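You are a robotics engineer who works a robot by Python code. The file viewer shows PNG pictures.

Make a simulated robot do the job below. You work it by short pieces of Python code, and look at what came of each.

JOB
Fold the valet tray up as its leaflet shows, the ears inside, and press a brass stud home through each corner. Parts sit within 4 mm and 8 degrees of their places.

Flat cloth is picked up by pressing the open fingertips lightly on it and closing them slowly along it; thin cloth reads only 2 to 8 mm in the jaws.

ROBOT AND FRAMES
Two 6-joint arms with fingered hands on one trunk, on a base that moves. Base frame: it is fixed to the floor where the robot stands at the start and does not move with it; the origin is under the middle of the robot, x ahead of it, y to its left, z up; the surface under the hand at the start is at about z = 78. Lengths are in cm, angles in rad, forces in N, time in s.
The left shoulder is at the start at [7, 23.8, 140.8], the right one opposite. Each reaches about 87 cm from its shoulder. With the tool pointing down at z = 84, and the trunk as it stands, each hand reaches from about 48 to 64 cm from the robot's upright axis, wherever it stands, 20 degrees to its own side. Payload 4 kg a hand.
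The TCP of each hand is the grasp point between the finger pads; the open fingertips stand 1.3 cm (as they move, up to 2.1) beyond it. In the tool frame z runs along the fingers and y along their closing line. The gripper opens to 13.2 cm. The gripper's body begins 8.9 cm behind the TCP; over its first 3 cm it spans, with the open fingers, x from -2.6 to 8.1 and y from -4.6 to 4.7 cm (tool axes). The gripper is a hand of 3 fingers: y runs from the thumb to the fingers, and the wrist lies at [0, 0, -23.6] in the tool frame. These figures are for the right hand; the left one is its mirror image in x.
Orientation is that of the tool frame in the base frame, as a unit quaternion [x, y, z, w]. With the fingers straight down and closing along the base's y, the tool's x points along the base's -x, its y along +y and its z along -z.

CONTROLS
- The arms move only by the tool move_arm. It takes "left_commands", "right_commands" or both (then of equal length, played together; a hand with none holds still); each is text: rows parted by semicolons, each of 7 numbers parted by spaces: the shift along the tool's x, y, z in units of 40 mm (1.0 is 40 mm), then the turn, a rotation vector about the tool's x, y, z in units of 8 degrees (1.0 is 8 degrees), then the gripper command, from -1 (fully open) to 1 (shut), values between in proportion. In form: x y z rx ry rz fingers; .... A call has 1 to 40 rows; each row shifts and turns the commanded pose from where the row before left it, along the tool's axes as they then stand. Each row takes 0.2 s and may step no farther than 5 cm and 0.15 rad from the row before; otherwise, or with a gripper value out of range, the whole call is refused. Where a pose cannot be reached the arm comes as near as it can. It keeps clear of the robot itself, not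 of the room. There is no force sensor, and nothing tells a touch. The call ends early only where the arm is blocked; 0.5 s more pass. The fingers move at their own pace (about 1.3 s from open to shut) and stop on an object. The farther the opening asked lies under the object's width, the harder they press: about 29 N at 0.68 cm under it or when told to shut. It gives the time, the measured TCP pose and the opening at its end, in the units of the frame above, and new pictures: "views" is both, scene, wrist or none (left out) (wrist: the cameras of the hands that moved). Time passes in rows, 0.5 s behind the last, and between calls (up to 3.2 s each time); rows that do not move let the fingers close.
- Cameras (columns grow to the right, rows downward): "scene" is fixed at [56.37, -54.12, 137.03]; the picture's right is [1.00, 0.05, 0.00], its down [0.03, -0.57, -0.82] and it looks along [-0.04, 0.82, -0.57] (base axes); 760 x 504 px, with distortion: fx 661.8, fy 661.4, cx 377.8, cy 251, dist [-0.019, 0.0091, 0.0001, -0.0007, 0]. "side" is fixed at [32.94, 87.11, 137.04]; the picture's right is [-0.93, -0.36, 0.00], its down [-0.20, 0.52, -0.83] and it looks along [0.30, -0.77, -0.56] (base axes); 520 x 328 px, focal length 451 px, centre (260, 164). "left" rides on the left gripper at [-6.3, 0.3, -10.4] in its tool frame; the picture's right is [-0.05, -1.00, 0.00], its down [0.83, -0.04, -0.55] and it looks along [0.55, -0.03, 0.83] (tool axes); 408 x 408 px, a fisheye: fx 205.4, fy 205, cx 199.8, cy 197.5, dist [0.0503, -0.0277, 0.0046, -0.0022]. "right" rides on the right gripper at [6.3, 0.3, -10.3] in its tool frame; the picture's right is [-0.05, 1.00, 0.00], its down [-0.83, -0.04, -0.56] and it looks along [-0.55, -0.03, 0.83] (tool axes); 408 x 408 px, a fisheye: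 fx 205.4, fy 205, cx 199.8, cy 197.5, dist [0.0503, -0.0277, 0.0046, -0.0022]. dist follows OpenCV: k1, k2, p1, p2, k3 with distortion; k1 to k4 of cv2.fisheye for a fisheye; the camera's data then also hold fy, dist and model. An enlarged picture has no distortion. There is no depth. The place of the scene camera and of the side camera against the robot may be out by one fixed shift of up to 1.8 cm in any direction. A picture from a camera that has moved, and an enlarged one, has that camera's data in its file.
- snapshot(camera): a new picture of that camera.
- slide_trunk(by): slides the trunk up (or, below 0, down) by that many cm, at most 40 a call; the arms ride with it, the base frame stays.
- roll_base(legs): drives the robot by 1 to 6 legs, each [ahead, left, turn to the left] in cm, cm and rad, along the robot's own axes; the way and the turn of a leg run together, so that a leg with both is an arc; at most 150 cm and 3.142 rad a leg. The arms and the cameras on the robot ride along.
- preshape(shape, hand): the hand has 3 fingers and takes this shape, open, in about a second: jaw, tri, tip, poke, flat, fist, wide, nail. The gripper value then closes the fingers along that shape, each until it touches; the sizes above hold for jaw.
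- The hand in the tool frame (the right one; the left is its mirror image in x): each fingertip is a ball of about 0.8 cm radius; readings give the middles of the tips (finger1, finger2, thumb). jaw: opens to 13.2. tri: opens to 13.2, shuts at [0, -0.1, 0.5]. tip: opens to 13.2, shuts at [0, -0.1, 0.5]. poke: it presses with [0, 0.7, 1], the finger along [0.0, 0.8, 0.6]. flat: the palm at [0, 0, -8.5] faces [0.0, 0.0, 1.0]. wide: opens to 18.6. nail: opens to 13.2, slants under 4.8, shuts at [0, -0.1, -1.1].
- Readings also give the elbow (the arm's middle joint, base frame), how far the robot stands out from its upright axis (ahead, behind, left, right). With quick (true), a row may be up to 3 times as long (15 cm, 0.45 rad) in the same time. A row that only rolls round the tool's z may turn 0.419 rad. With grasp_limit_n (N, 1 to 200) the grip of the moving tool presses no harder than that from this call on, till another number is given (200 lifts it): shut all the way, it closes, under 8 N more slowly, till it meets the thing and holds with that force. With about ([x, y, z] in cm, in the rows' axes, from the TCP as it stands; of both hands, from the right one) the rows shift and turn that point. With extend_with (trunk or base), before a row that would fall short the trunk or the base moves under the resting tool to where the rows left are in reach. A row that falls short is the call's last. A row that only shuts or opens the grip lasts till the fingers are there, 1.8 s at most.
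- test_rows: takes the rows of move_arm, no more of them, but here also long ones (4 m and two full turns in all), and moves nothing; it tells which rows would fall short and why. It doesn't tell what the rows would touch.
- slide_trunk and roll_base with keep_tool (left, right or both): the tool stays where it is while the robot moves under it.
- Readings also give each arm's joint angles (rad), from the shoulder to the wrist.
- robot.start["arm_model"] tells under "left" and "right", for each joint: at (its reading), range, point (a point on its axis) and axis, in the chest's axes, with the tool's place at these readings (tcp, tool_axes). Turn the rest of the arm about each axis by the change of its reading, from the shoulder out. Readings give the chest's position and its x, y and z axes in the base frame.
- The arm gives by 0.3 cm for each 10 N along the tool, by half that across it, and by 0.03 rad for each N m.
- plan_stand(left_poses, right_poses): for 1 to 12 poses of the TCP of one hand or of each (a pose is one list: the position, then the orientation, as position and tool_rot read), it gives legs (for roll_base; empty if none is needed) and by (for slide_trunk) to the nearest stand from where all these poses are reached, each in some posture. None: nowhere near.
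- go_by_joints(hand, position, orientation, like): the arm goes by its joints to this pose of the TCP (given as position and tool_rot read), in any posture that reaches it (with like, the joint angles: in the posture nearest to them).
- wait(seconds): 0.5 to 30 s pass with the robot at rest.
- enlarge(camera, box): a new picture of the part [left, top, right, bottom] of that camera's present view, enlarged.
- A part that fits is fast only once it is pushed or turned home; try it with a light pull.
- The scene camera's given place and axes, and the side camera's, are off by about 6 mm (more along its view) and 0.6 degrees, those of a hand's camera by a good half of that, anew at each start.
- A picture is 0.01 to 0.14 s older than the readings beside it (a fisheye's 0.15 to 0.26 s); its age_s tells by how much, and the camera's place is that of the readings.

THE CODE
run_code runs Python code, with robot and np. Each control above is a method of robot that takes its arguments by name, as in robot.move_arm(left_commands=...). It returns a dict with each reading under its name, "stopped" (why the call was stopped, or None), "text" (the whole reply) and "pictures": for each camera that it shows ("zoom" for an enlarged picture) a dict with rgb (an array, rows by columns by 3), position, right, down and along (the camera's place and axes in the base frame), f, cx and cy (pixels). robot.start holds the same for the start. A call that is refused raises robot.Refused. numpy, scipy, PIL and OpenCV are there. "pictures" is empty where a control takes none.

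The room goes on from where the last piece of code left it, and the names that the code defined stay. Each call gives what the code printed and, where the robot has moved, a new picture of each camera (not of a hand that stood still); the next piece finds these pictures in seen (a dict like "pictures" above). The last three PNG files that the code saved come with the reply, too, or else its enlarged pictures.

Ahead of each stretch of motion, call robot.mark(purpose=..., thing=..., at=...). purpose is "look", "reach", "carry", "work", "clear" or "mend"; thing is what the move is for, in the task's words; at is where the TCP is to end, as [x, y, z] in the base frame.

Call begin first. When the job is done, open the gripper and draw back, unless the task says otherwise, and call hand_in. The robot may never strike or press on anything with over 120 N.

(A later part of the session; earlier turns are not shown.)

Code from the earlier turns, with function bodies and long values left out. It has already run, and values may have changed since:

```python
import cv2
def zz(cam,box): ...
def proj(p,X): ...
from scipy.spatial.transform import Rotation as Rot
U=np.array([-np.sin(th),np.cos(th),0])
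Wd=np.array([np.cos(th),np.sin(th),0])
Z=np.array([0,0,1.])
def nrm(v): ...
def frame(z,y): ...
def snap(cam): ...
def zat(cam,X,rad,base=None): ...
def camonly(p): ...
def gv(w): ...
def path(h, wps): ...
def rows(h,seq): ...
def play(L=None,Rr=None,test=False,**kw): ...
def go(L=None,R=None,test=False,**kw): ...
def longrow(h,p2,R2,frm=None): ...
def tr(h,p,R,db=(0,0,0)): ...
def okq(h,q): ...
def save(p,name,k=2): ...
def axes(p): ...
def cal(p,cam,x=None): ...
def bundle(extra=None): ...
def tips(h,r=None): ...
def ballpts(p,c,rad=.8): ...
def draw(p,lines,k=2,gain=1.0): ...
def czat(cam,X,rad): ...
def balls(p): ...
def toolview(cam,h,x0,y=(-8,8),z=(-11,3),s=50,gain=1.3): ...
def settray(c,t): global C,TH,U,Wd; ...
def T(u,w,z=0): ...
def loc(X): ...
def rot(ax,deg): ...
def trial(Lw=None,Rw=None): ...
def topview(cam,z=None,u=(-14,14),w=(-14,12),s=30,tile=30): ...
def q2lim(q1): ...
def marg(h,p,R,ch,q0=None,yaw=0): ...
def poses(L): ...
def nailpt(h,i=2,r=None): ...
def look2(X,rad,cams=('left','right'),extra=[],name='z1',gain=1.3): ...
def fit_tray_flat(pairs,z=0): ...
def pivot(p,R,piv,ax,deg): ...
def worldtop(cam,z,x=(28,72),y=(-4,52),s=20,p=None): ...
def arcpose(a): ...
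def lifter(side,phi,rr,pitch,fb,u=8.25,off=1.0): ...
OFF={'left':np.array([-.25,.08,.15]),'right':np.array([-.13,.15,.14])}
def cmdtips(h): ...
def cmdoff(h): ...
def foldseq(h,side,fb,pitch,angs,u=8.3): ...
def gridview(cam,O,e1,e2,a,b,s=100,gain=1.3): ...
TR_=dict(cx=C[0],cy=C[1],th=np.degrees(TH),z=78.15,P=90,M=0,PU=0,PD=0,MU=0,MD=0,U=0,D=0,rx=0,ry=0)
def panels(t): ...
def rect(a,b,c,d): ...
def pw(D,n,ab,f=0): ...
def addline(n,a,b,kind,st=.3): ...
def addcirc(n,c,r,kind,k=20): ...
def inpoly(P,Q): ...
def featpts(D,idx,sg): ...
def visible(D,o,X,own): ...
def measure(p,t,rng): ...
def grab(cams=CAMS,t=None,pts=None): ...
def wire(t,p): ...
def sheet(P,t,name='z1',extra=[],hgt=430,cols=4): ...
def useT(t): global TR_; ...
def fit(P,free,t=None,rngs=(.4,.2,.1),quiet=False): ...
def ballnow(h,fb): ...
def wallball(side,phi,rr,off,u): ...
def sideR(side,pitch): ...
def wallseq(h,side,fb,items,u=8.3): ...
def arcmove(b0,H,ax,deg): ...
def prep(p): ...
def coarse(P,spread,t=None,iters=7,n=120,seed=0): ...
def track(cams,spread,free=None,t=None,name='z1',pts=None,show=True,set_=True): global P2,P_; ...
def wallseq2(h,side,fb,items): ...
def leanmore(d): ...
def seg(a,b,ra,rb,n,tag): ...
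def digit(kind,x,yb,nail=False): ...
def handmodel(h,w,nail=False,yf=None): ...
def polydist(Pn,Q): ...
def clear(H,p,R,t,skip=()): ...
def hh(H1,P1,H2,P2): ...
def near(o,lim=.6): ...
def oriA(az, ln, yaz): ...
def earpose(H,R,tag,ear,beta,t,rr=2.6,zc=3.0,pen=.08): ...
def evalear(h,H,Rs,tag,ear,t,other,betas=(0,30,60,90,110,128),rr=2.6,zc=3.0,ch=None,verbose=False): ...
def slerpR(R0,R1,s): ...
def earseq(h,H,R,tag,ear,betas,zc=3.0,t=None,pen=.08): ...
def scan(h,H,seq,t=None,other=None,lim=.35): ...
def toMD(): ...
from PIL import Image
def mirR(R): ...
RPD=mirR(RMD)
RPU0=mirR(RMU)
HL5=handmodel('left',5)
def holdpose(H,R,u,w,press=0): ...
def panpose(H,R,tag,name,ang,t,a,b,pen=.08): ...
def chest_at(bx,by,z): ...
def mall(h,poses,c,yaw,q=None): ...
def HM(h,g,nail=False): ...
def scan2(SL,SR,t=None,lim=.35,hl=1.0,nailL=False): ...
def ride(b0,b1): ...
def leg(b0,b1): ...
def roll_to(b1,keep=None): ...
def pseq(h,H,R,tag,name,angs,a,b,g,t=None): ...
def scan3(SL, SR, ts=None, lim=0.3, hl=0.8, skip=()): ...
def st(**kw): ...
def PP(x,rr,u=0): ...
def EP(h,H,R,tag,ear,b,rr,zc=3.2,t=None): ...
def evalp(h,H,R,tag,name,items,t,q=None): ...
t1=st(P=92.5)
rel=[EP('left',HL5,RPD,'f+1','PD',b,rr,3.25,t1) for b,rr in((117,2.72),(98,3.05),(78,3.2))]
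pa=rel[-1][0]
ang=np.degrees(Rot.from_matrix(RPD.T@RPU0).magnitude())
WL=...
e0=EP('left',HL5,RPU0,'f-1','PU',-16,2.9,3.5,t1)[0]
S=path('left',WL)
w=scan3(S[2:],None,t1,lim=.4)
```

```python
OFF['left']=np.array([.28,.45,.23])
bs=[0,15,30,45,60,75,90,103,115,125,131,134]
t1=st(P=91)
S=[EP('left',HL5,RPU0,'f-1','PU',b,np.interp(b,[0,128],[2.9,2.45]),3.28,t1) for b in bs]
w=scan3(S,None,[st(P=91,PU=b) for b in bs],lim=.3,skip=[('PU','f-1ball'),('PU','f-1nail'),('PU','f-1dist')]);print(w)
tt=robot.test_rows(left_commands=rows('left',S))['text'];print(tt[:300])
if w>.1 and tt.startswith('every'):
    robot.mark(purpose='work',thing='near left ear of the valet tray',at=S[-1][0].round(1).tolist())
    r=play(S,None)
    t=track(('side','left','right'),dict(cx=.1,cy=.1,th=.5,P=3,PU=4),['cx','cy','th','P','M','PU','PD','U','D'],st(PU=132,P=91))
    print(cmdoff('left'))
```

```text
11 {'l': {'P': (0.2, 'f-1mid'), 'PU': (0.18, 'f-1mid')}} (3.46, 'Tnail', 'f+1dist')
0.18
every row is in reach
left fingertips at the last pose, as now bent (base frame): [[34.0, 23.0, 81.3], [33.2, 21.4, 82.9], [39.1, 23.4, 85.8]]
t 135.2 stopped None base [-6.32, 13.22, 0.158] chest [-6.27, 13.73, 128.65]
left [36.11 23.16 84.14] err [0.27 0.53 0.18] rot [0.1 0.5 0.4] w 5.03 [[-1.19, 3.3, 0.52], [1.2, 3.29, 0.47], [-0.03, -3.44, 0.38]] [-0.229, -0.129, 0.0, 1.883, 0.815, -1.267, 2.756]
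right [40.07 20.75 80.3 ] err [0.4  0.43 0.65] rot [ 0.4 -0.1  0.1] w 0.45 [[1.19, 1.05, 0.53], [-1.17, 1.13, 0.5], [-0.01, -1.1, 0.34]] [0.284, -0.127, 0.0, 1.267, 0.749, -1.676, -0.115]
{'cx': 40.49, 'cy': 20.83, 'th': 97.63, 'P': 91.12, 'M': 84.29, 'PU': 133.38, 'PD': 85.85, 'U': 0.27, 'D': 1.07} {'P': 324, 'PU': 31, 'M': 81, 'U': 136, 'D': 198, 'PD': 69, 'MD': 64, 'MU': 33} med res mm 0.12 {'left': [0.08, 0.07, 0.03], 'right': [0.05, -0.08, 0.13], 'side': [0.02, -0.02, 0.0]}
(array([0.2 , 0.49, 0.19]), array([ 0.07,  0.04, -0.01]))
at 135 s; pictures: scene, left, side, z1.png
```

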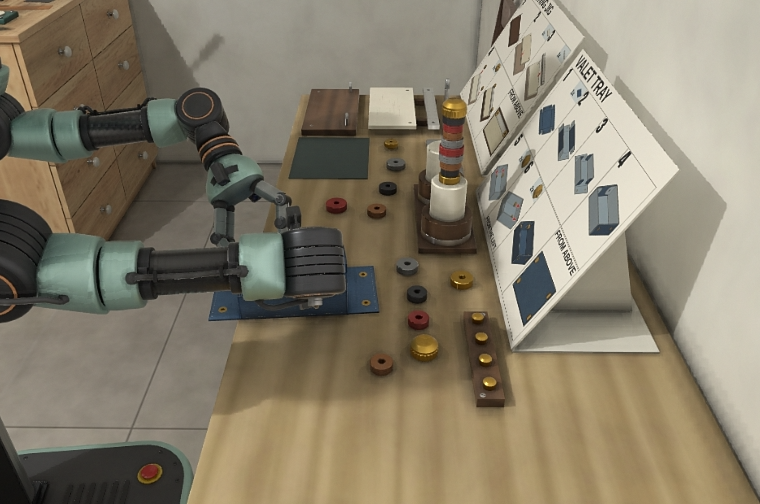

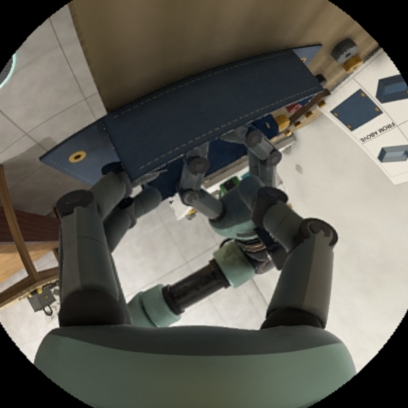

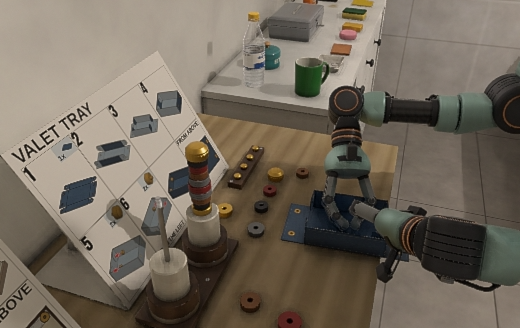

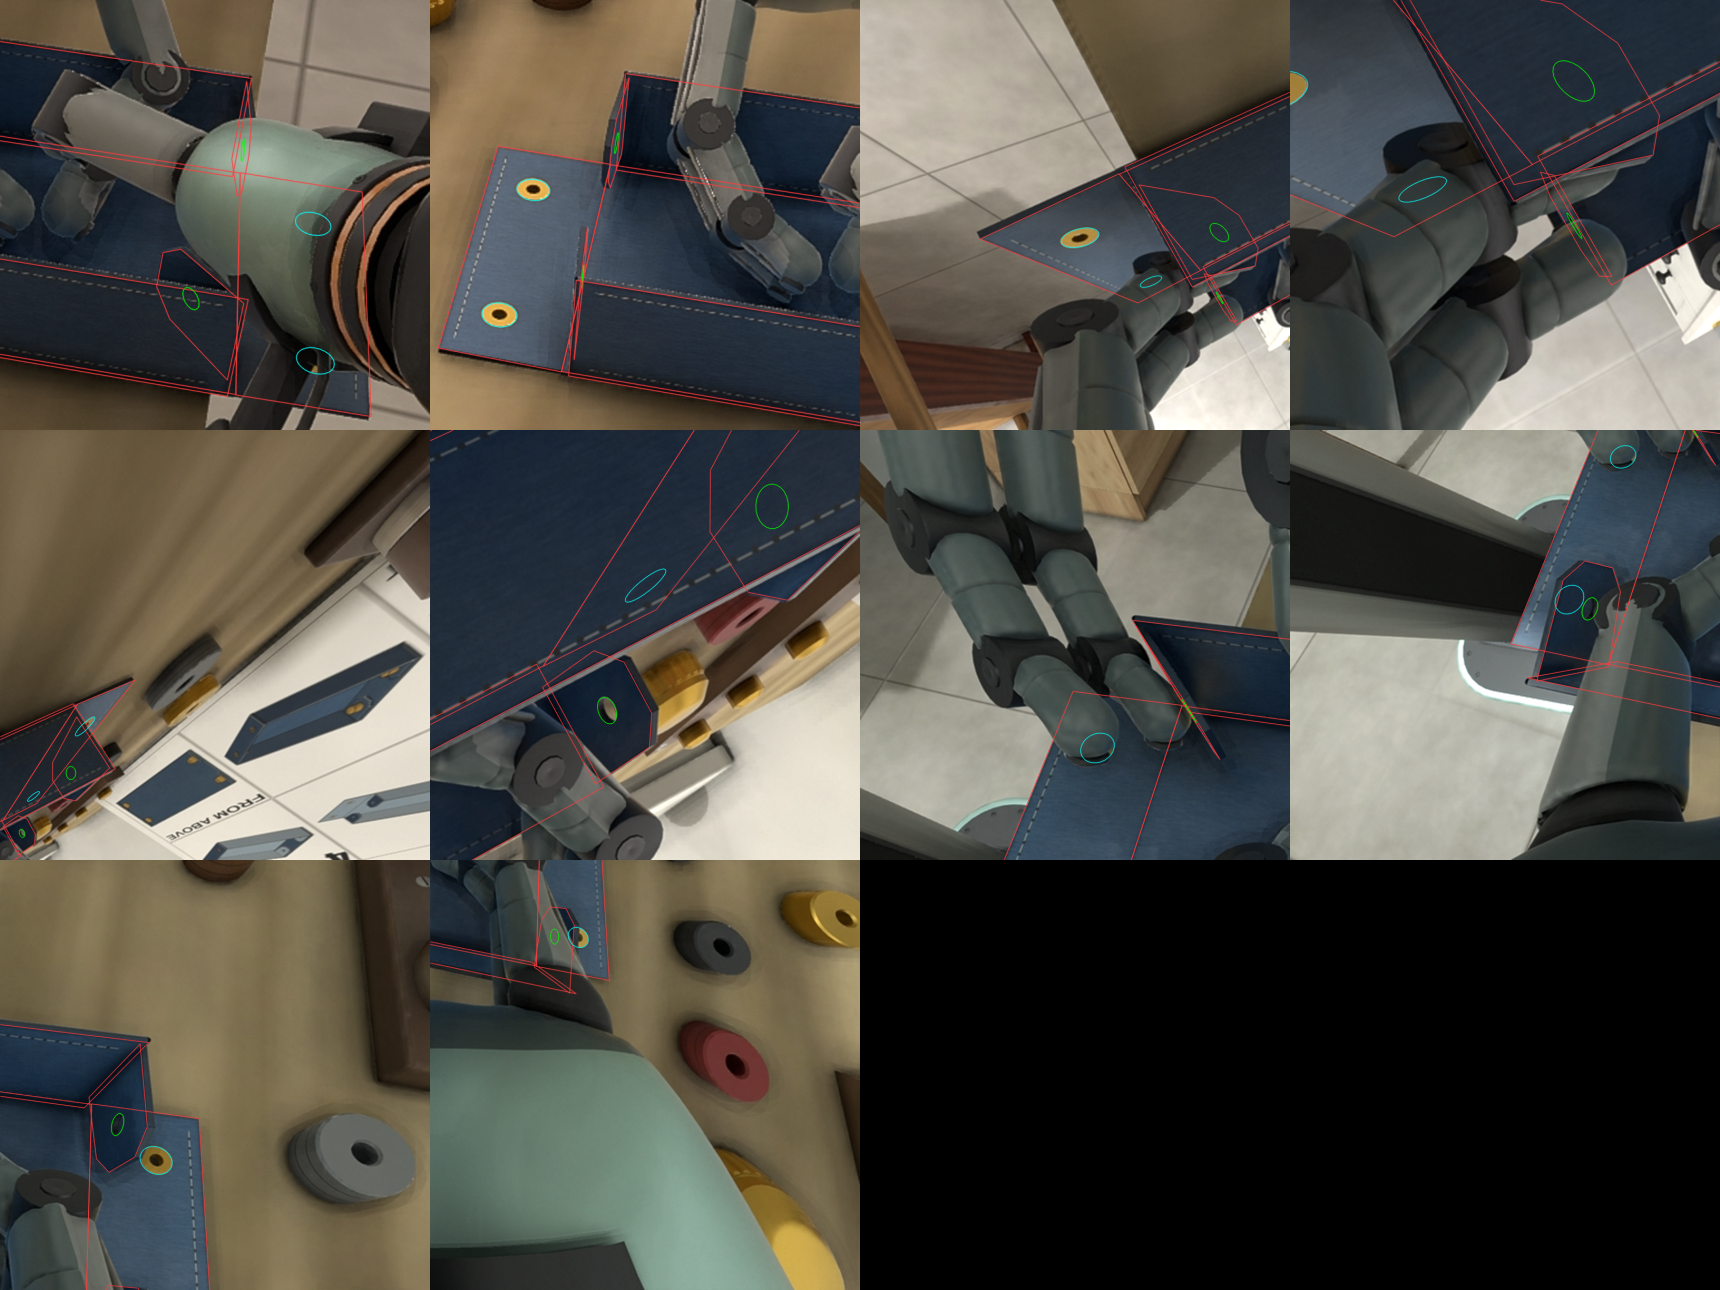

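```python
t1=st(P=91,PU=88.5)
rel=[EP('left',HL5,RPU0,'f-1','PU',b,rr,3.25,t1) for b,rr in((117,2.72),(98,3.08),(78,3.25))]
HL6=handmodel('left',6);RU=oriA(112,64,-18)
def UP(x,w0=4.3,rr=3.0,t=None,name='U'): return panpose(HL6,RU,'f-1',name,x,t or t1,w0,rr)[0]-OFF['left']
pa=rel[-1][0]
WL=[(1,rel[0][0],None,None),(1,rel[1][0],None,None),(1,rel[2][0],None,None),(3,pa+2.2*U+2.6*Wd-.3*Z,slerpR(RPU0,RU,.4),gv(6)),(4,UP(-5,8.0,3.3)+1.5*Z,RU,None),(2,UP(-12,6.6,3.2),None,None),(2,UP(-10),None,None)]
S=path('left',WL)
w=scan3(S[2:],None,t1,lim=.6);print(w,trial(WL))
angs=[0,14,28,42,56,69,80,88,91]
S2=[(UP(a,4.3,np.interp(a,[0,90],[3.2,2.8])),RU,gv(6)) for a in angs]
w2=scan3(S2,None,[dict(t1,U=a) for a in angs],lim=.5,skip=[('U','f-1ball'),('U','f-1nail')]);print(w2)
```

```text
0 {'l': {'PU': (0.52, 'f-1ball')}} (3.97, 'Tball', 'Tmid')
9 {'l': {'U': (0.38, 'f+1ball')}} (6.32, 'Tnail', 'Tmid')
10 {'l': {'U': (0.29, 'f+1ball')}} (5.6, 'Tnail', 'Tmid')
11 {'l': {'U': (0.16, 'f+1ball')}} (4.77, 'Tnail', 'Tmid')
0.16 True
0 {'l': {'U': (-0.04, 'f-1dist')}} (5.17, 'Tnail', 'Tmid')
1 {'l': {'U': (0.01, 'f-1dist')}} (5.4, 'Tnail', 'Tprox')
2 {'l': {'U': (0.05, 'f-1dist')}} (5.57, 'Tnail', 'Tprox')
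3 {'l': {'U': (0.09, 'f-1dist')}} (5.69, 'Tnail', 'Tprox')
4 {'l': {'U': (0.11, 'f-1dist')}} (5.76, 'Tnail', 'Tprox')
5 {'l': {'U': (0.12, 'f-1dist')}} (5.77, 'Tnail', 'Tprox')
6 {'l': {'U': (0.12, 'f-1dist')}} (5.75, 'Tnail', 'Tprox')
7 {'l': {'PU': (0.27, 'f-1ball'), 'U': (0.11, 'f-1dist')}} (5.72, 'Tnail', 'Tprox')
8 {'l': {'PU': (0.12, 'f-1ball'), 'U': (0.11, 'f-1dist')}} (5.69, 'Tball', 'Tprox')
-0.04
at 135 s; pictures: scene, side
```

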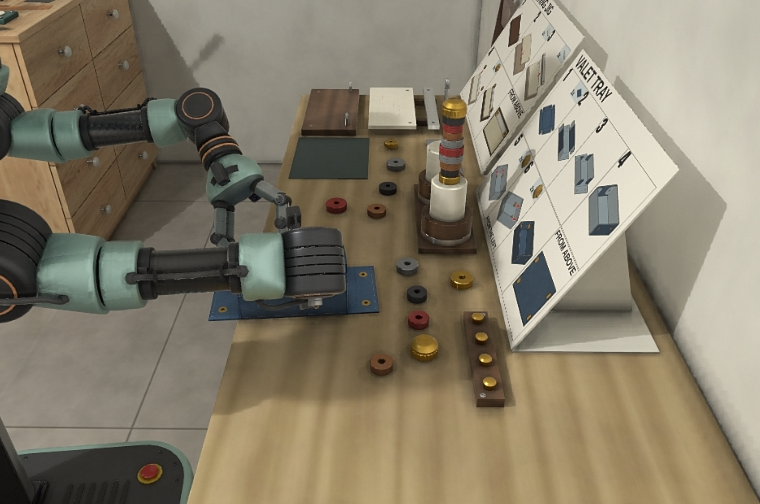

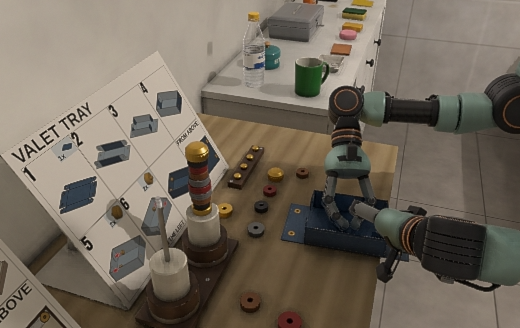

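```python
WL=[(1,rel[0][0],None,None),(1,rel[1][0],None,None),(1,rel[2][0],None,None),(3,pa+2.2*U+2.6*Wd-.3*Z,slerpR(RPU0,RU,.4),gv(6)),(4,UP(-5,8.2,3.3)+1.2*Z,RU,None),(2,UP(-17,6.8,3.2),None,None),(2,UP(-14,4.4,3.2),None,None)]
S=path('left',WL)
w=scan3(S[2:],None,t1,lim=.5);print(w)
if w>.25 and trial(WL):
    robot.mark(purpose='reach',thing='near end wall of the valet tray',at=S[-1][0].round(1).tolist())
    r=play(S,None)
    t=track(('scene','side','left','right'),dict(cx=.1,cy=.1,th=.5,P=2,PU=3,U=2),['cx','cy','th','P','M','PU','PD','MU','U','D'],t1)
    print(cmdoff('left'),loc(tips('left')))
```

```text
10 {'l': {'U': (0.42, 'f+1ball')}} (5.61, 'Tnail', 'Tmid')
11 {'l': {'U': (0.39, 'f+1ball')}} (4.86, 'Tnail', 'Tmid')
0.39
t 138.5 stopped None base [-6.32, 13.23, 0.158] chest [-6.27, 13.72, 128.65]
left [30.   22.6  80.39] err [0.22 0.41 0.27] rot [0.2 0.3 0.1] w 5.93 [[-1.19, 3.76, 0.53], [1.25, 3.68, 0.51], [0.06, -3.89, 0.38]] [-0.269, 0.002, 0.0, 1.74, 1.122, -1.325, 1.899]
right [40.08 20.6  80.38] err [0.41 0.28 0.73] rot [ 0.4 -0.1  0.1] w 0.46 [[1.19, 1.05, 0.53], [-1.17, 1.13, 0.5], [-0.01, -1.1, 0.34]] [0.284, -0.127, 0.0, 1.267, 0.749, -1.676, -0.115]
{'cx': 40.48, 'cy': 20.77, 'th': 97.62, 'P': 89.97, 'M': 84.15, 'PU': 89.27, 'PD': 85.43, 'MU': 86.93, 'U': 0.91, 'D': 1.28} {'M': 151, 'U': 232, 'D': 347, 'P': 357, 'MD': 16, 'PU': 77, 'MU': 33, 'PD': 48} med res mm 0.12 {'left': [0.18, -0.0, -0.05], 'right': [0.08, -0.02, 0.1], 'scene': [-0.03, 0.01, 0.03], 'side': [0.02, -0.01, 0.02]}
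(array([0.18, 0.53, 0.19]), array([ 0.03, -0.12,  0.08])) [[10.51  4.43 -1.63]
 [12.64  3.52 -0.87]
 [ 8.53  1.57  5.3 ]]
at 138 s; pictures: scene, left, side, z1.png
```

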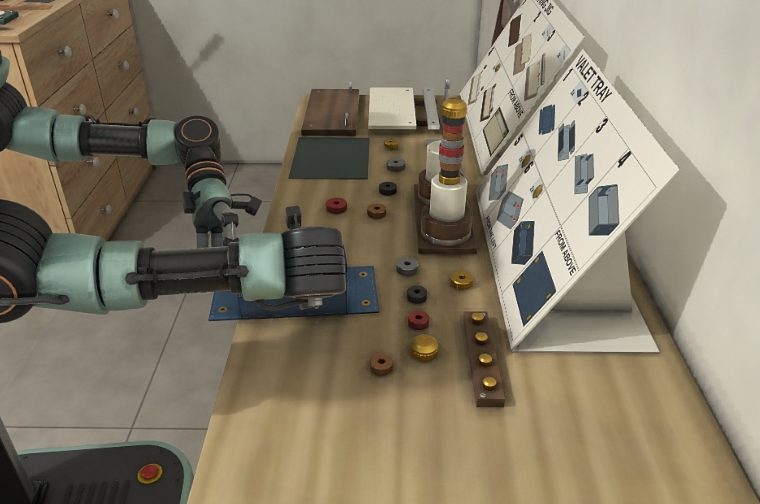

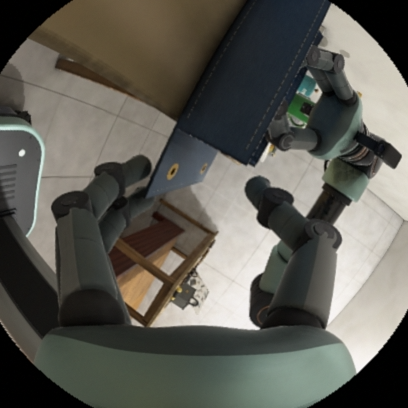

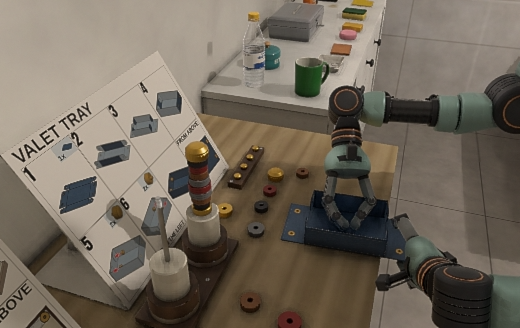

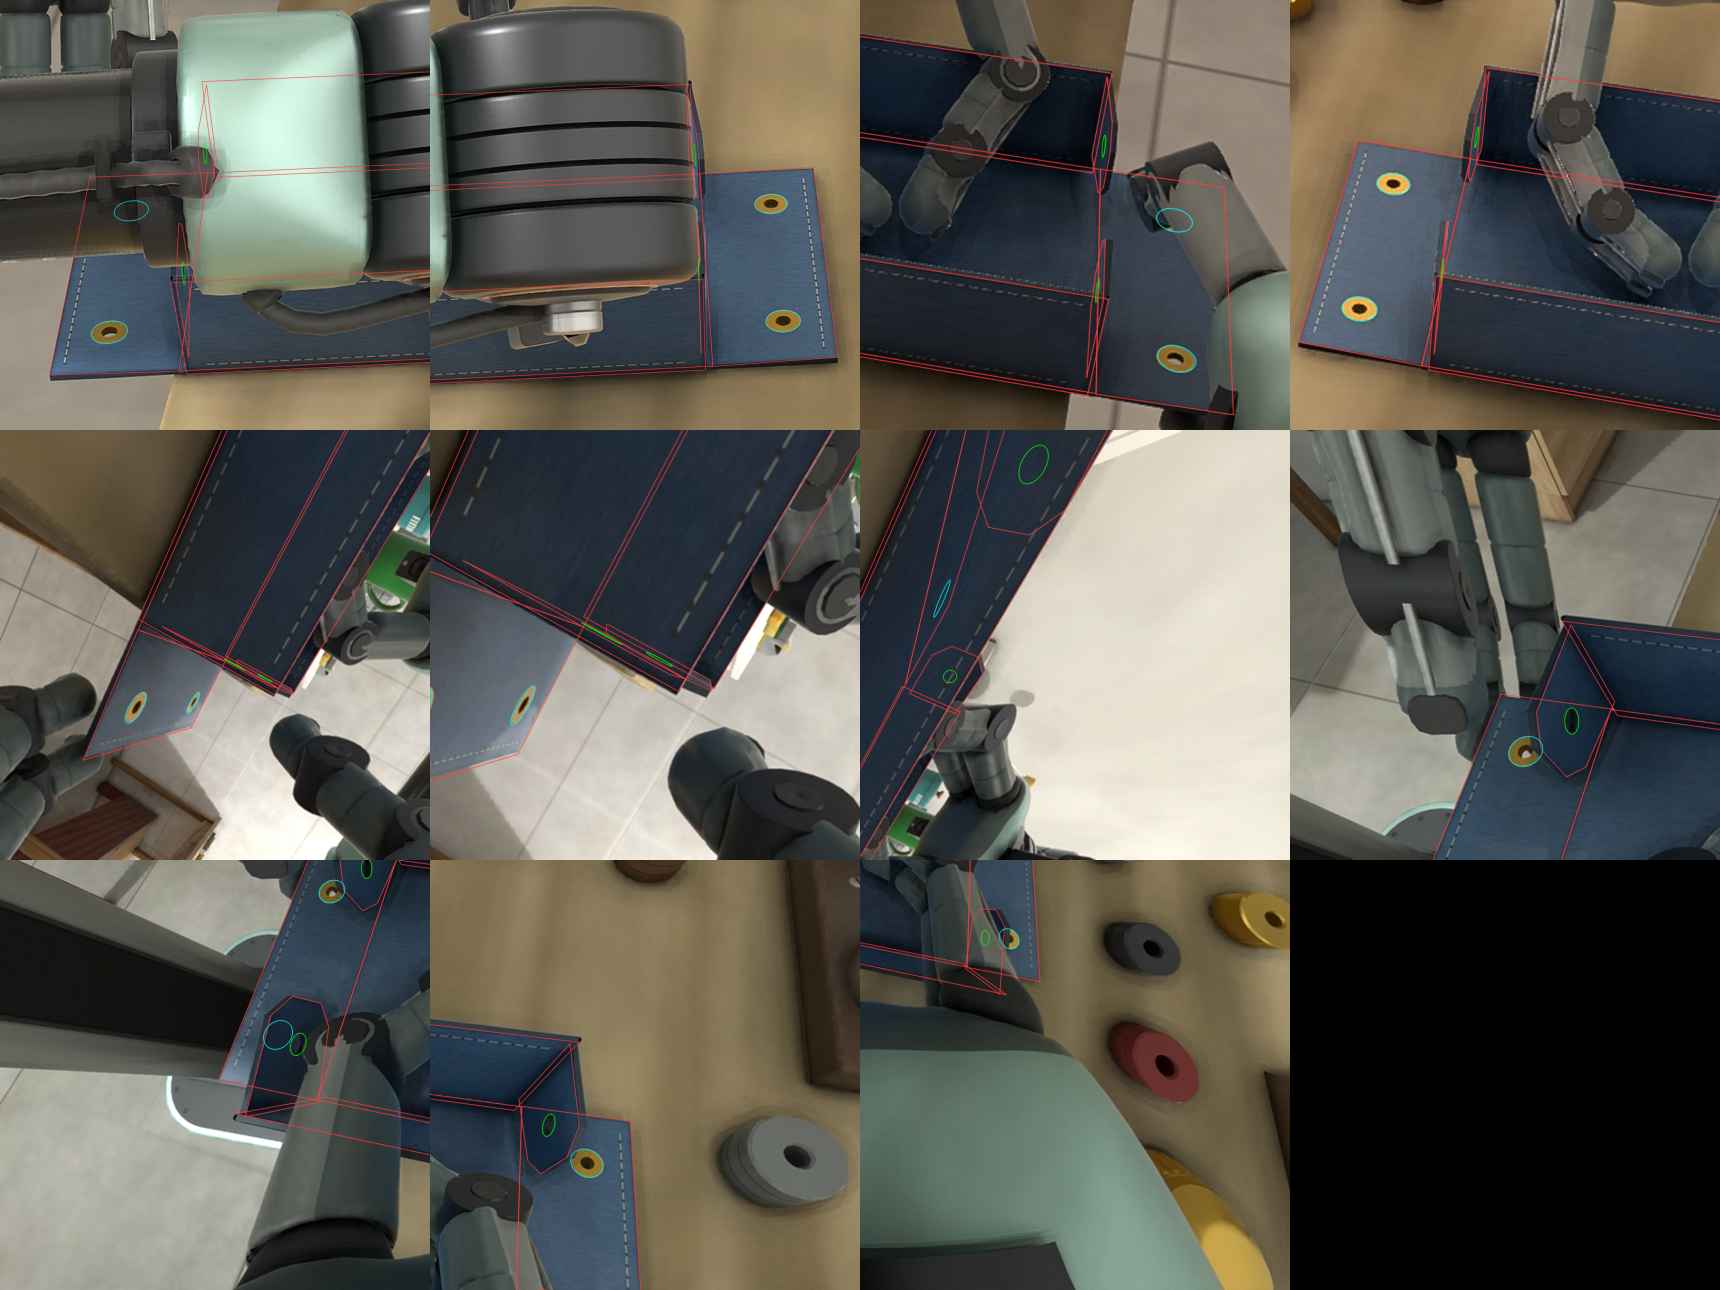

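```python
OFF['left']=np.array([.2,.46,.22])
angs=[-2,12,26,40,54,67,78,86,91,92]
S2=[(UP(a,4.2,np.interp(a,[0,90],[3.3,2.7]),TR_),RU,gv(6)) for a in angs]
robot.mark(purpose='work',thing='near end wall of the valet tray',at=S2[-1][0].round(1).tolist())
r=play(S2,None)
t=track(('scene','side','left','right'),dict(cx=.2,cy=.2,th=1.5,U=4),['cx','cy','th','P','M','PU','PD','MU','U','D'],st(U=88))
print(cmdoff('left'),cmdoff('right'),loc(tips('left')))
```

```text
t 140.9 stopped None base [-6.32, 13.23, 0.158] chest [-6.26, 13.77, 128.64]
left [32.29 22.7  84.53] err [0.2  0.48 0.14] rot [0.2 0.5 0.1] w 5.81 [[-1.17, 3.6, 0.54], [1.25, 3.68, 0.51], [0.06, -3.89, 0.38]] [-0.216, -0.01, 0.0, 1.827, 1.082, -1.393, 2.03]
right [40.09 20.63 80.35] err [0.42 0.31 0.7 ] rot [ 0.2 -0.   0. ] w 0.55 [[1.19, 1.05, 0.53], [-1.18, 1.14, 0.46], [-0.01, -1.1, 0.34]] [0.284, -0.127, 0.0, 1.267, 0.749, -1.674, -0.115]
{'cx': 40.57, 'cy': 20.86, 'th': 97.44, 'P': 90.32, 'M': 83.94, 'PU': 89.27, 'PD': 85.38, 'MU': 88.83, 'U': 88.47, 'D': 1.46} {'M': 109, 'P': 320, 'D': 337, 'PU': 84, 'U': 123, 'PD': 53, 'MD': 55, 'MU': 34} med res mm 0.1 {'left': [0.16, 0.04, 0.1], 'right': [0.06, -0.04, 0.06], 'scene': [-0.01, -0.04, 0.02], 'side': [0.01, 0.01, 0.02]}
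(array([0.25, 0.5 , 0.21]), array([-0.07, -0.01, -0.06])) (array([0.28, 0.37, 0.27]), array([ 0.15, -0.06,  0.43])) [[ 8.3   4.05  2.65]
 [10.48  3.2   3.28]
 [ 6.34  1.26  9.43]]
at 141 s; pictures: scene, left, side, z1.png
```

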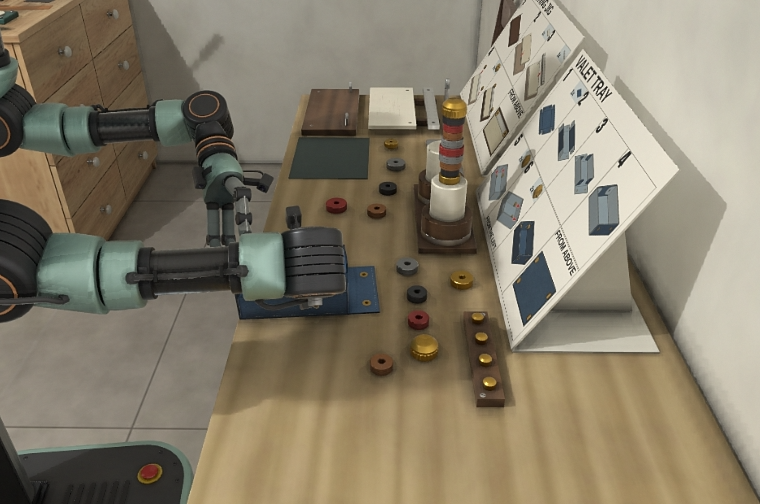

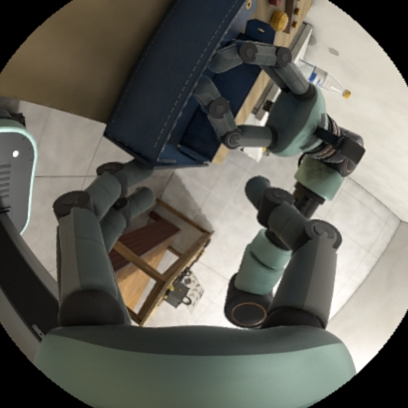

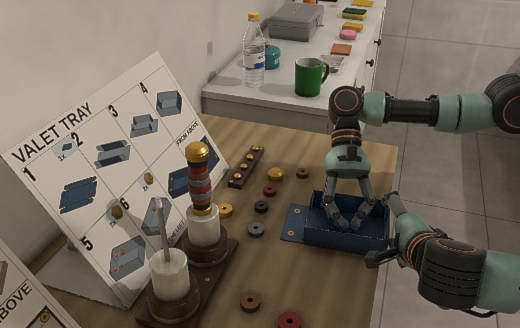

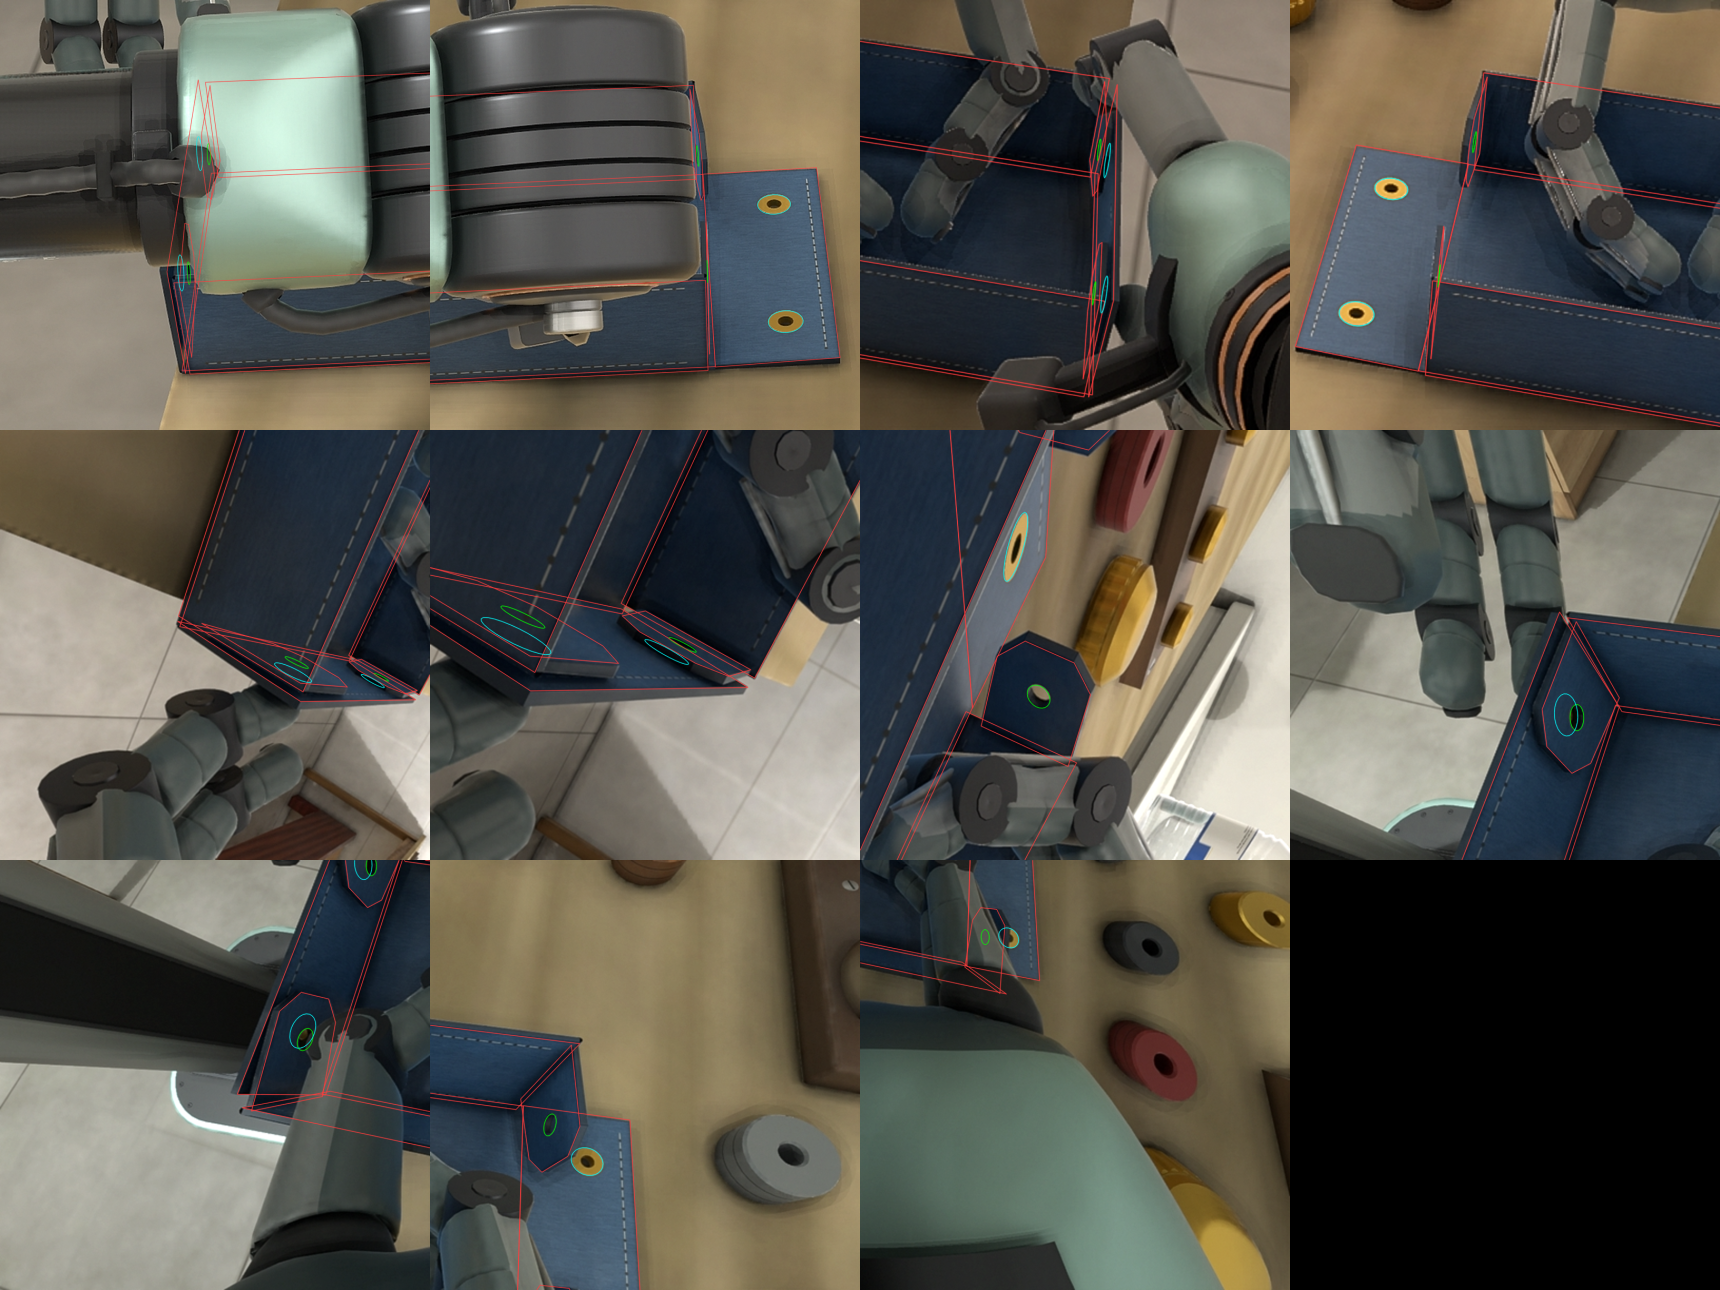

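```python
b=snap('scene')
ps=[cal(zat('scene',[66.7,y,80],3.2,b),'scene') for y in(4,12)]
ps.append(cal(zat('side',[66.7,8,80],8),'side'))
ims=[cv2.resize(p['rgb'],None,fx=620/p['rgb'].shape[0],fy=620/p['rgb'].shape[0],interpolation=cv2.INTER_CUBIC) for p in ps]
Image.fromarray(np.hstack(ims)).save('z1.png');print([p['rgb'].shape for p in ps],[p['f'] for p in ps])
a=zz('scene',[485,150,560,235])['rgb'];c=zz('scene',[500,210,565,335])['rgb'];d=zz('side',[55,165,175,295])['rgb']
ims=[cv2.resize(x,None,fx=700/x.shape[0],fy=700/x.shape[0],interpolation=cv2.INTER_CUBIC) for x in(a,c,d)]
Image.fromarray(np.hstack(ims)).save('z2.png')
```

```text
[(505, 760, 3), (505, 760, 3), (328, 520, 3)] [6396.6, 6938.8, 2111.3]
at 141 s; pictures: none, as the robot has not moved
```

```python
Image.fromarray(np.hstack([p['rgb'] for p in ps[:2]])).save('z1.png')
Image.fromarray(np.vstack([np.hstack([a,c]),np.hstack([cv2.resize(d,(760,505)),cv2.resize(ps[2]['rgb'],(760,505))])])).save('z2.png')
```

```text
at 141 s; pictures: z1.png, z2.png
```

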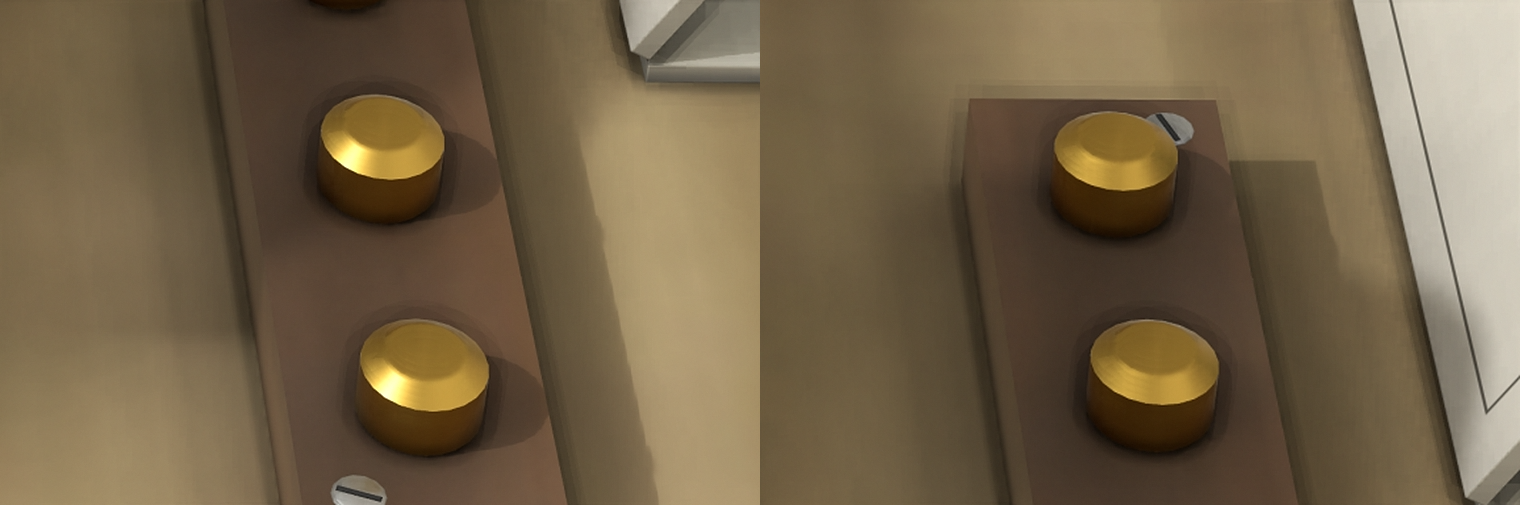

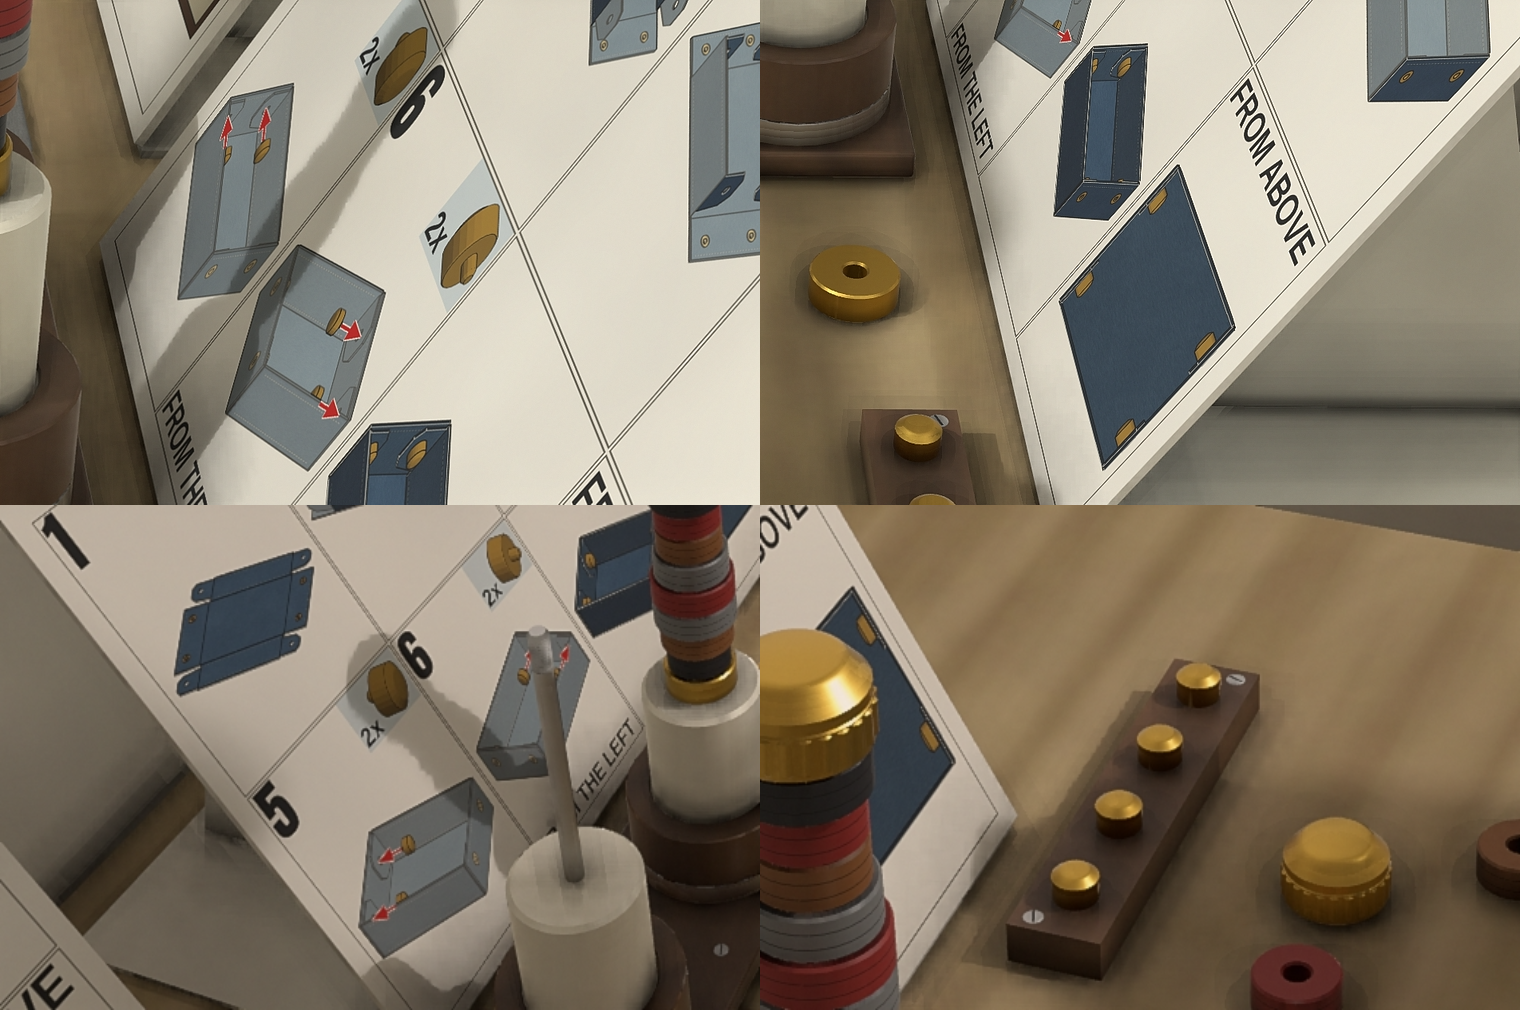

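```python
def grip(al):
    th_=np.array([0,-1.50,.36]);f_=np.array([-1.2,1.41,.5]);v=nrm(f_-th_);c=th_+v*(.85+.80)
    z=nrm(np.array([0,0,1.])-v*v[2]);q=np.cross(v,z);q*=-np.sign(q[0])
    return c,np.cos(np.radians(al))*q+np.sin(np.radians(al))*z,v
def RfromS(s_t,s_w,zdir):
    # tool rotation with stud axis s_t -> s_w and tool z leaning as near as possible to zdir
    A=frame(s_t,[0,0,1.]);B=frame(s_w,zdir);return B@A.T
HG=handmodel('right',1.4,yf=(.8,1.41))
def inspose(al,rho,end,hg=.9,back=0,t=None,G=None):
    c,s,v=G or grip(al);sw=end*U;R=RfromS(s,sw,-Z*np.cos(np.radians(rho))+Wd*np.sin(np.radians(rho)))
    return T(end*(7.12-back),3.4,2.4)-R@(c+hg*s),R
tc=st(P=90,M=90,PU=90,PD=90,MU=90,MD=90,U=90,D=90)
for end in(1,-1):
  for al in(15,22,30):
    for rho in(38,45,52,60):
        p,R=inspose(al,rho,end);c=clear(HG,p,R,tc);print(end,al,rho,near(c,.45),loc(p-23.6*R[:,2]))
```

```text
1 15 38 {'B': (0.42, 'f-1mid'), 'P': (-0.12, 'Tball'), 'PU': (0.03, 'Tdist'), 'U': (0.31, 'Tdist')} [ -0.54 -10.59  20.74]
1 15 45 {'B': (0.05, 'f-1mid'), 'P': (-0.12, 'Tnail'), 'PU': (0.04, 'Tdist'), 'U': (0.31, 'Tdist'), 'table': (0.25, 'f-1mid')} [ -0.54 -12.72  18.9 ]
1 15 52 {'B': (-0.29, 'f-1mid'), 'P': (-0.12, 'Tnail'), 'PU': (0.04, 'Tball'), 'M': (-0.12, 'f-1prox'), 'U': (0.31, 'Tdist'), 'table': (-0.09, 'f-1mid')} [ -0.54 -14.61  16.81]
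1 15 60 {'B': (-0.64, 'f-1mid'), 'P': (0.0, 'Tnail'), 'PU': (0.04, 'Tball'), 'M': (-0.92, 'f-1prox'), 'U': (0.32, 'Tdist'), 'table': (-0.44, 'f-1mid')} [ -0.54 -16.44  14.17]
1 22 38 {'B': (0.31, 'f-1mid'), 'P': (-0.12, 'Tball'), 'PU': (-0.0, 'Tnail'), 'U': (0.28, 'Tnail')} [-3.3  -9.98 19.96]
1 22 45 {'B': (-0.04, 'f-1mid'), 'P': (-0.12, 'Tnail'), 'PU': (-0.0, 'Tnail'), 'U': (0.28, 'Tnail'), 'table': (0.16, 'f-1mid')} [ -3.3  -12.02  18.2 ]
1 22 52 {'B': (-0.37, 'f-1mid'), 'P': (-0.12, 'Tnail'), 'PU': (-0.0, 'Tnail'), 'M': (-0.0, 'f-1prox'), 'U': (0.28, 'Tnail'), 'table': (-0.17, 'f-1mid')} [ -3.3  -13.83  16.2 ]
1 22 60 {'B': (-0.71, 'f-1mid'), 'P': (0.02, 'Tnail'), 'PU': (-0.0, 'Tnail'), 'M': (-0.88, 'f-1prox'), 'U': (0.28, 'Tnail'), 'table': (-0.51, 'f-1mid')} [ -3.3  -15.58  13.67]
1 30 38 {'B': (0.18, 'f-1mid'), 'P': (-0.12, 'Tnail'), 'PU': (-0.11, 'Tnail'), 'U': (0.17, 'Tnail'), 'table': (0.38, 'f-1mid')} [-6.27 -9.03 18.75]
1 30 45 {'B': (-0.16, 'f-1mid'), 'P': (-0.12, 'Tnail'), 'PU': (-0.11, 'Tnail'), 'U': (0.17, 'Tnail'), 'table': (0.04, 'f-1mid')} [ -6.27 -10.93  17.12]
1 30 52 {'B': (-0.47, 'f-1mid'), 'P': (-0.1, 'Tnail'), 'PU': (-0.11, 'Tnail'), 'M': (0.2, 'f-1prox'), 'U': (0.17, 'Tnail'), 'table': (-0.27, 'f-1mid')} [ -6.27 -12.61  15.26]
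1 30 60 {'B': (-0.79, 'f-1mid'), 'P': (-0.05, 'f+1nail'), 'PU': (-0.11, 'Tnail'), 'M': (-0.97, 'palm'), 'U': (0.17, 'Tnail'), 'table': (-0.59, 'f-1mid')} [ -6.27 -14.25  12.91]
-1 15 38 {'B': (0.26, 'Tnail'), 'P': (-0.32, 'f-1dist'), 'PD': (0.04, 'Tball'), 'MD': (-0.08, 'Tprox'), 'D': (0.2, 'Tprox')} [  0.54 -11.01  20.41]
-1 15 45 {'B': (0.16, 'Tnail'), 'P': (-0.08, 'f-1nail'), 'PD': (0.04, 'Tball'), 'M': (0.37, 'Tprox'), 'MD': (-0.08, 'Tprox'), 'D': (0.2, 'Tprox'), 'table': (0.36, 'Tnail')} [  0.54 -13.1   18.52]
-1 15 52 {'B': (0.06, 'Tnail'), 'P': (0.06, 'f-1nail'), 'PD': (0.04, 'Tball'), 'M': (-0.36, 'Tprox'), 'MD': (-0.08, 'Tprox'), 'D': (0.2, 'Tprox'), 'table': (0.26, 'Tnail')} [  0.54 -14.94  16.39]
-1 15 60 {'B': (-0.09, 'Tnail'), 'P': (0.25, 'f-1nail'), 'PD': (0.04, 'Tball'), 'M': (-1.08, 'cam'), 'MD': (-0.08, 'Tprox'), 'D': (0.2, 'Tprox'), 'table': (0.11, 'Tnail')} [  0.54 -16.71  13.7 ]
-1 22 38 {'B': (0.27, 'Tnail'), 'P': (-0.36, 'f-1dist'), 'PD': (0.01, 'f-1nail'), 'MD': (0.41, 'Tmid'), 'D': (0.28, 'Tnail')} [  3.3  -10.4   19.63]
-1 22 45 {'B': (0.17, 'Tnail'), 'P': (-0.11, 'f-1dist'), 'PD': (0.01, 'f-1nail'), 'M': (0.41, 'Tprox'), 'MD': (0.4, 'Tmid'), 'D': (0.28, 'Tnail'), 'table': (0.37, 'Tnail')} [  3.3  -12.4   17.82]
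-1 22 52 {'B': (0.08, 'Tnail'), 'P': (0.07, 'f-1nail'), 'PD': (0.01, 'f-1nail'), 'M': (-0.58, 'cam'), 'MD': (0.41, 'Tmid'), 'D': (0.28, 'Tnail'), 'table': (0.28, 'Tnail')} [  3.3  -14.16  15.78]
-1 22 60 {'B': (-0.08, 'Tnail'), 'P': (0.22, 'f-1nail'), 'PD': (0.01, 'f-1nail'), 'M': (-1.53, 'cam'), 'D': (0.28, 'Tnail'), 'table': (0.12, 'Tnail')} [  3.3  -15.85  13.2 ]
-1 30 38 {'B': (0.3, 'Tnail'), 'P': (-0.42, 'f-1dist'), 'PD': (-0.08, 'f-1nail'), 'D': (0.17, 'Tnail')} [ 6.27 -9.46 18.41]
-1 30 45 {'B': (0.2, 'Tnail'), 'P': (-0.29, 'f+1mid'), 'PD': (-0.08, 'f-1nail'), 'MU': (-0.1, 'cam'), 'U': (0.01, 'cam'), 'D': (0.17, 'Tnail'), 'table': (0.4, 'Tnail')} [  6.27 -11.32  16.73]
-1 30 52 {'B': (0.1, 'Tnail'), 'P': (-0.17, 'f+1mid'), 'PD': (-0.08, 'f-1nail'), 'M': (-0.18, 'Tprox'), 'MU': (-0.47, 'cam'), 'U': (-0.23, 'cam'), 'D': (0.17, 'Tnail'), 'table': (0.3, 'Tnail')} [  6.27 -12.95  14.83]
-1 30 60 {'B': (-0.09, 'Tprox'), 'P': (-0.01, 'f+1mid'), 'PD': (-0.08, 'f-1nail'), 'M': (-1.05, 'Tprox'), 'MU': (-0.51, 'cam'), 'U': (-0.23, 'cam'), 'D': (0.17, 'Tnail'), 'table': (0.11, 'Tprox')} [  6.27 -14.52  12.43]
at 141 s; pictures: none, as the robot has not moved
```

```python
from scipy.optimize import least_squares
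def brassmask(im):
    a=im.astype(float)+1;r,g,b=a[...,0],a[...,1],a[...,2];return (r-b)/(r+g+b)
ang_=np.linspace(0,2*np.pi,72,endpoint=False);CI=np.stack([np.cos(ang_),np.sin(ang_)],1)
SG=dict(r=.805,hc=.8,rt=.52,ht=1.0,rs=.225,ls=.55)
def studrings(o,s,g=None):
    g=g or SG;A=frame(s,[.3,.8,.5]);ci=CI@A[:,:2].T
    return [o+g['r']*ci,o-g['hc']*s+g['r']*ci,o-g['ht']*s+g['rt']*ci,o+g['ls']*s+g['rs']*ci]
bs_=snap('scene');bd_=snap('side')
out=[]
ST=[]
for y,x in((2,67),(6,66.8),(10,66.6),(14,66.4)):
    P=[cal(zat('scene',[x,y,80],2.2,bs_),'scene'),cal(zat('side',[x,y,80],3.2,bd_),'side')]
    Cs=[]
    for p in P:
        m=brassmask(p['rgb']);k=(m>.36).astype(np.uint8);k=cv2.morphologyEx(k,cv2.MORPH_OPEN,np.ones((3,3),np.uint8))
        n,lab,stt,cen=cv2.connectedComponentsWithStats(k);q=proj(p,[x,y,80])[0]
        j=1+np.argmin([np.linalg.norm(cen[i]-q)+(1e4 if stt[i,4]<300 else 0) for i in range(1,n)])
        pts=np.argwhere(lab==j)[:,::-1].astype(np.float32);hull=cv2.convexHull(pts)[:,0];Cs.append(hull)
    dirs=CI[::3]
    def f(v):
        X=np.vstack(studrings(v[:3],-Z,dict(SG,r=v[3],hc=v[4],ht=v[4]+.2))[:3]);r=[]
        for p,hl in zip(P,Cs):
            q=proj(p,X);sc=p['f']/np.linalg.norm(v[:3]-p['position']);r+=list(((q@dirs.T).max(0)-(hl@dirs.T).max(0)-.5)/sc)
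        return np.array(r)
    s=least_squares(f,[x,y,79.5,.8,.8],loss='soft_l1',f_scale=.03);print(s.x.round(2),np.abs(s.fun).mean().round(3));ST.append(s.x[:3])
    for p in P:
        im=draw(p,[(np.vstack([L,L[:1]]),(0,255,0)) for L in studrings(s.x[:3],-Z,dict(SG,r=s.x[3],hc=s.x[4],ht=s.x[4]+.2))[:3]],k=1);h,w=im.shape[:2];out.append(cv2.resize(im[:,(w-h)//2:(w+h)//2],(400,400)))
Image.fromarray(np.vstack([np.hstack(out[0::2]),np.hstack(out[1::2])])).save('z1.png')
```

```text
[66.68  2.25 79.36  0.71  0.18] 0.06
[66.47  6.26 79.4   0.76  0.18] 0.044
[66.26 10.28 79.4   0.77  0.17] 0.039
[66.08 14.3  79.41  0.77  0.18] 0.037
at 141 s; pictures: z1.png
```

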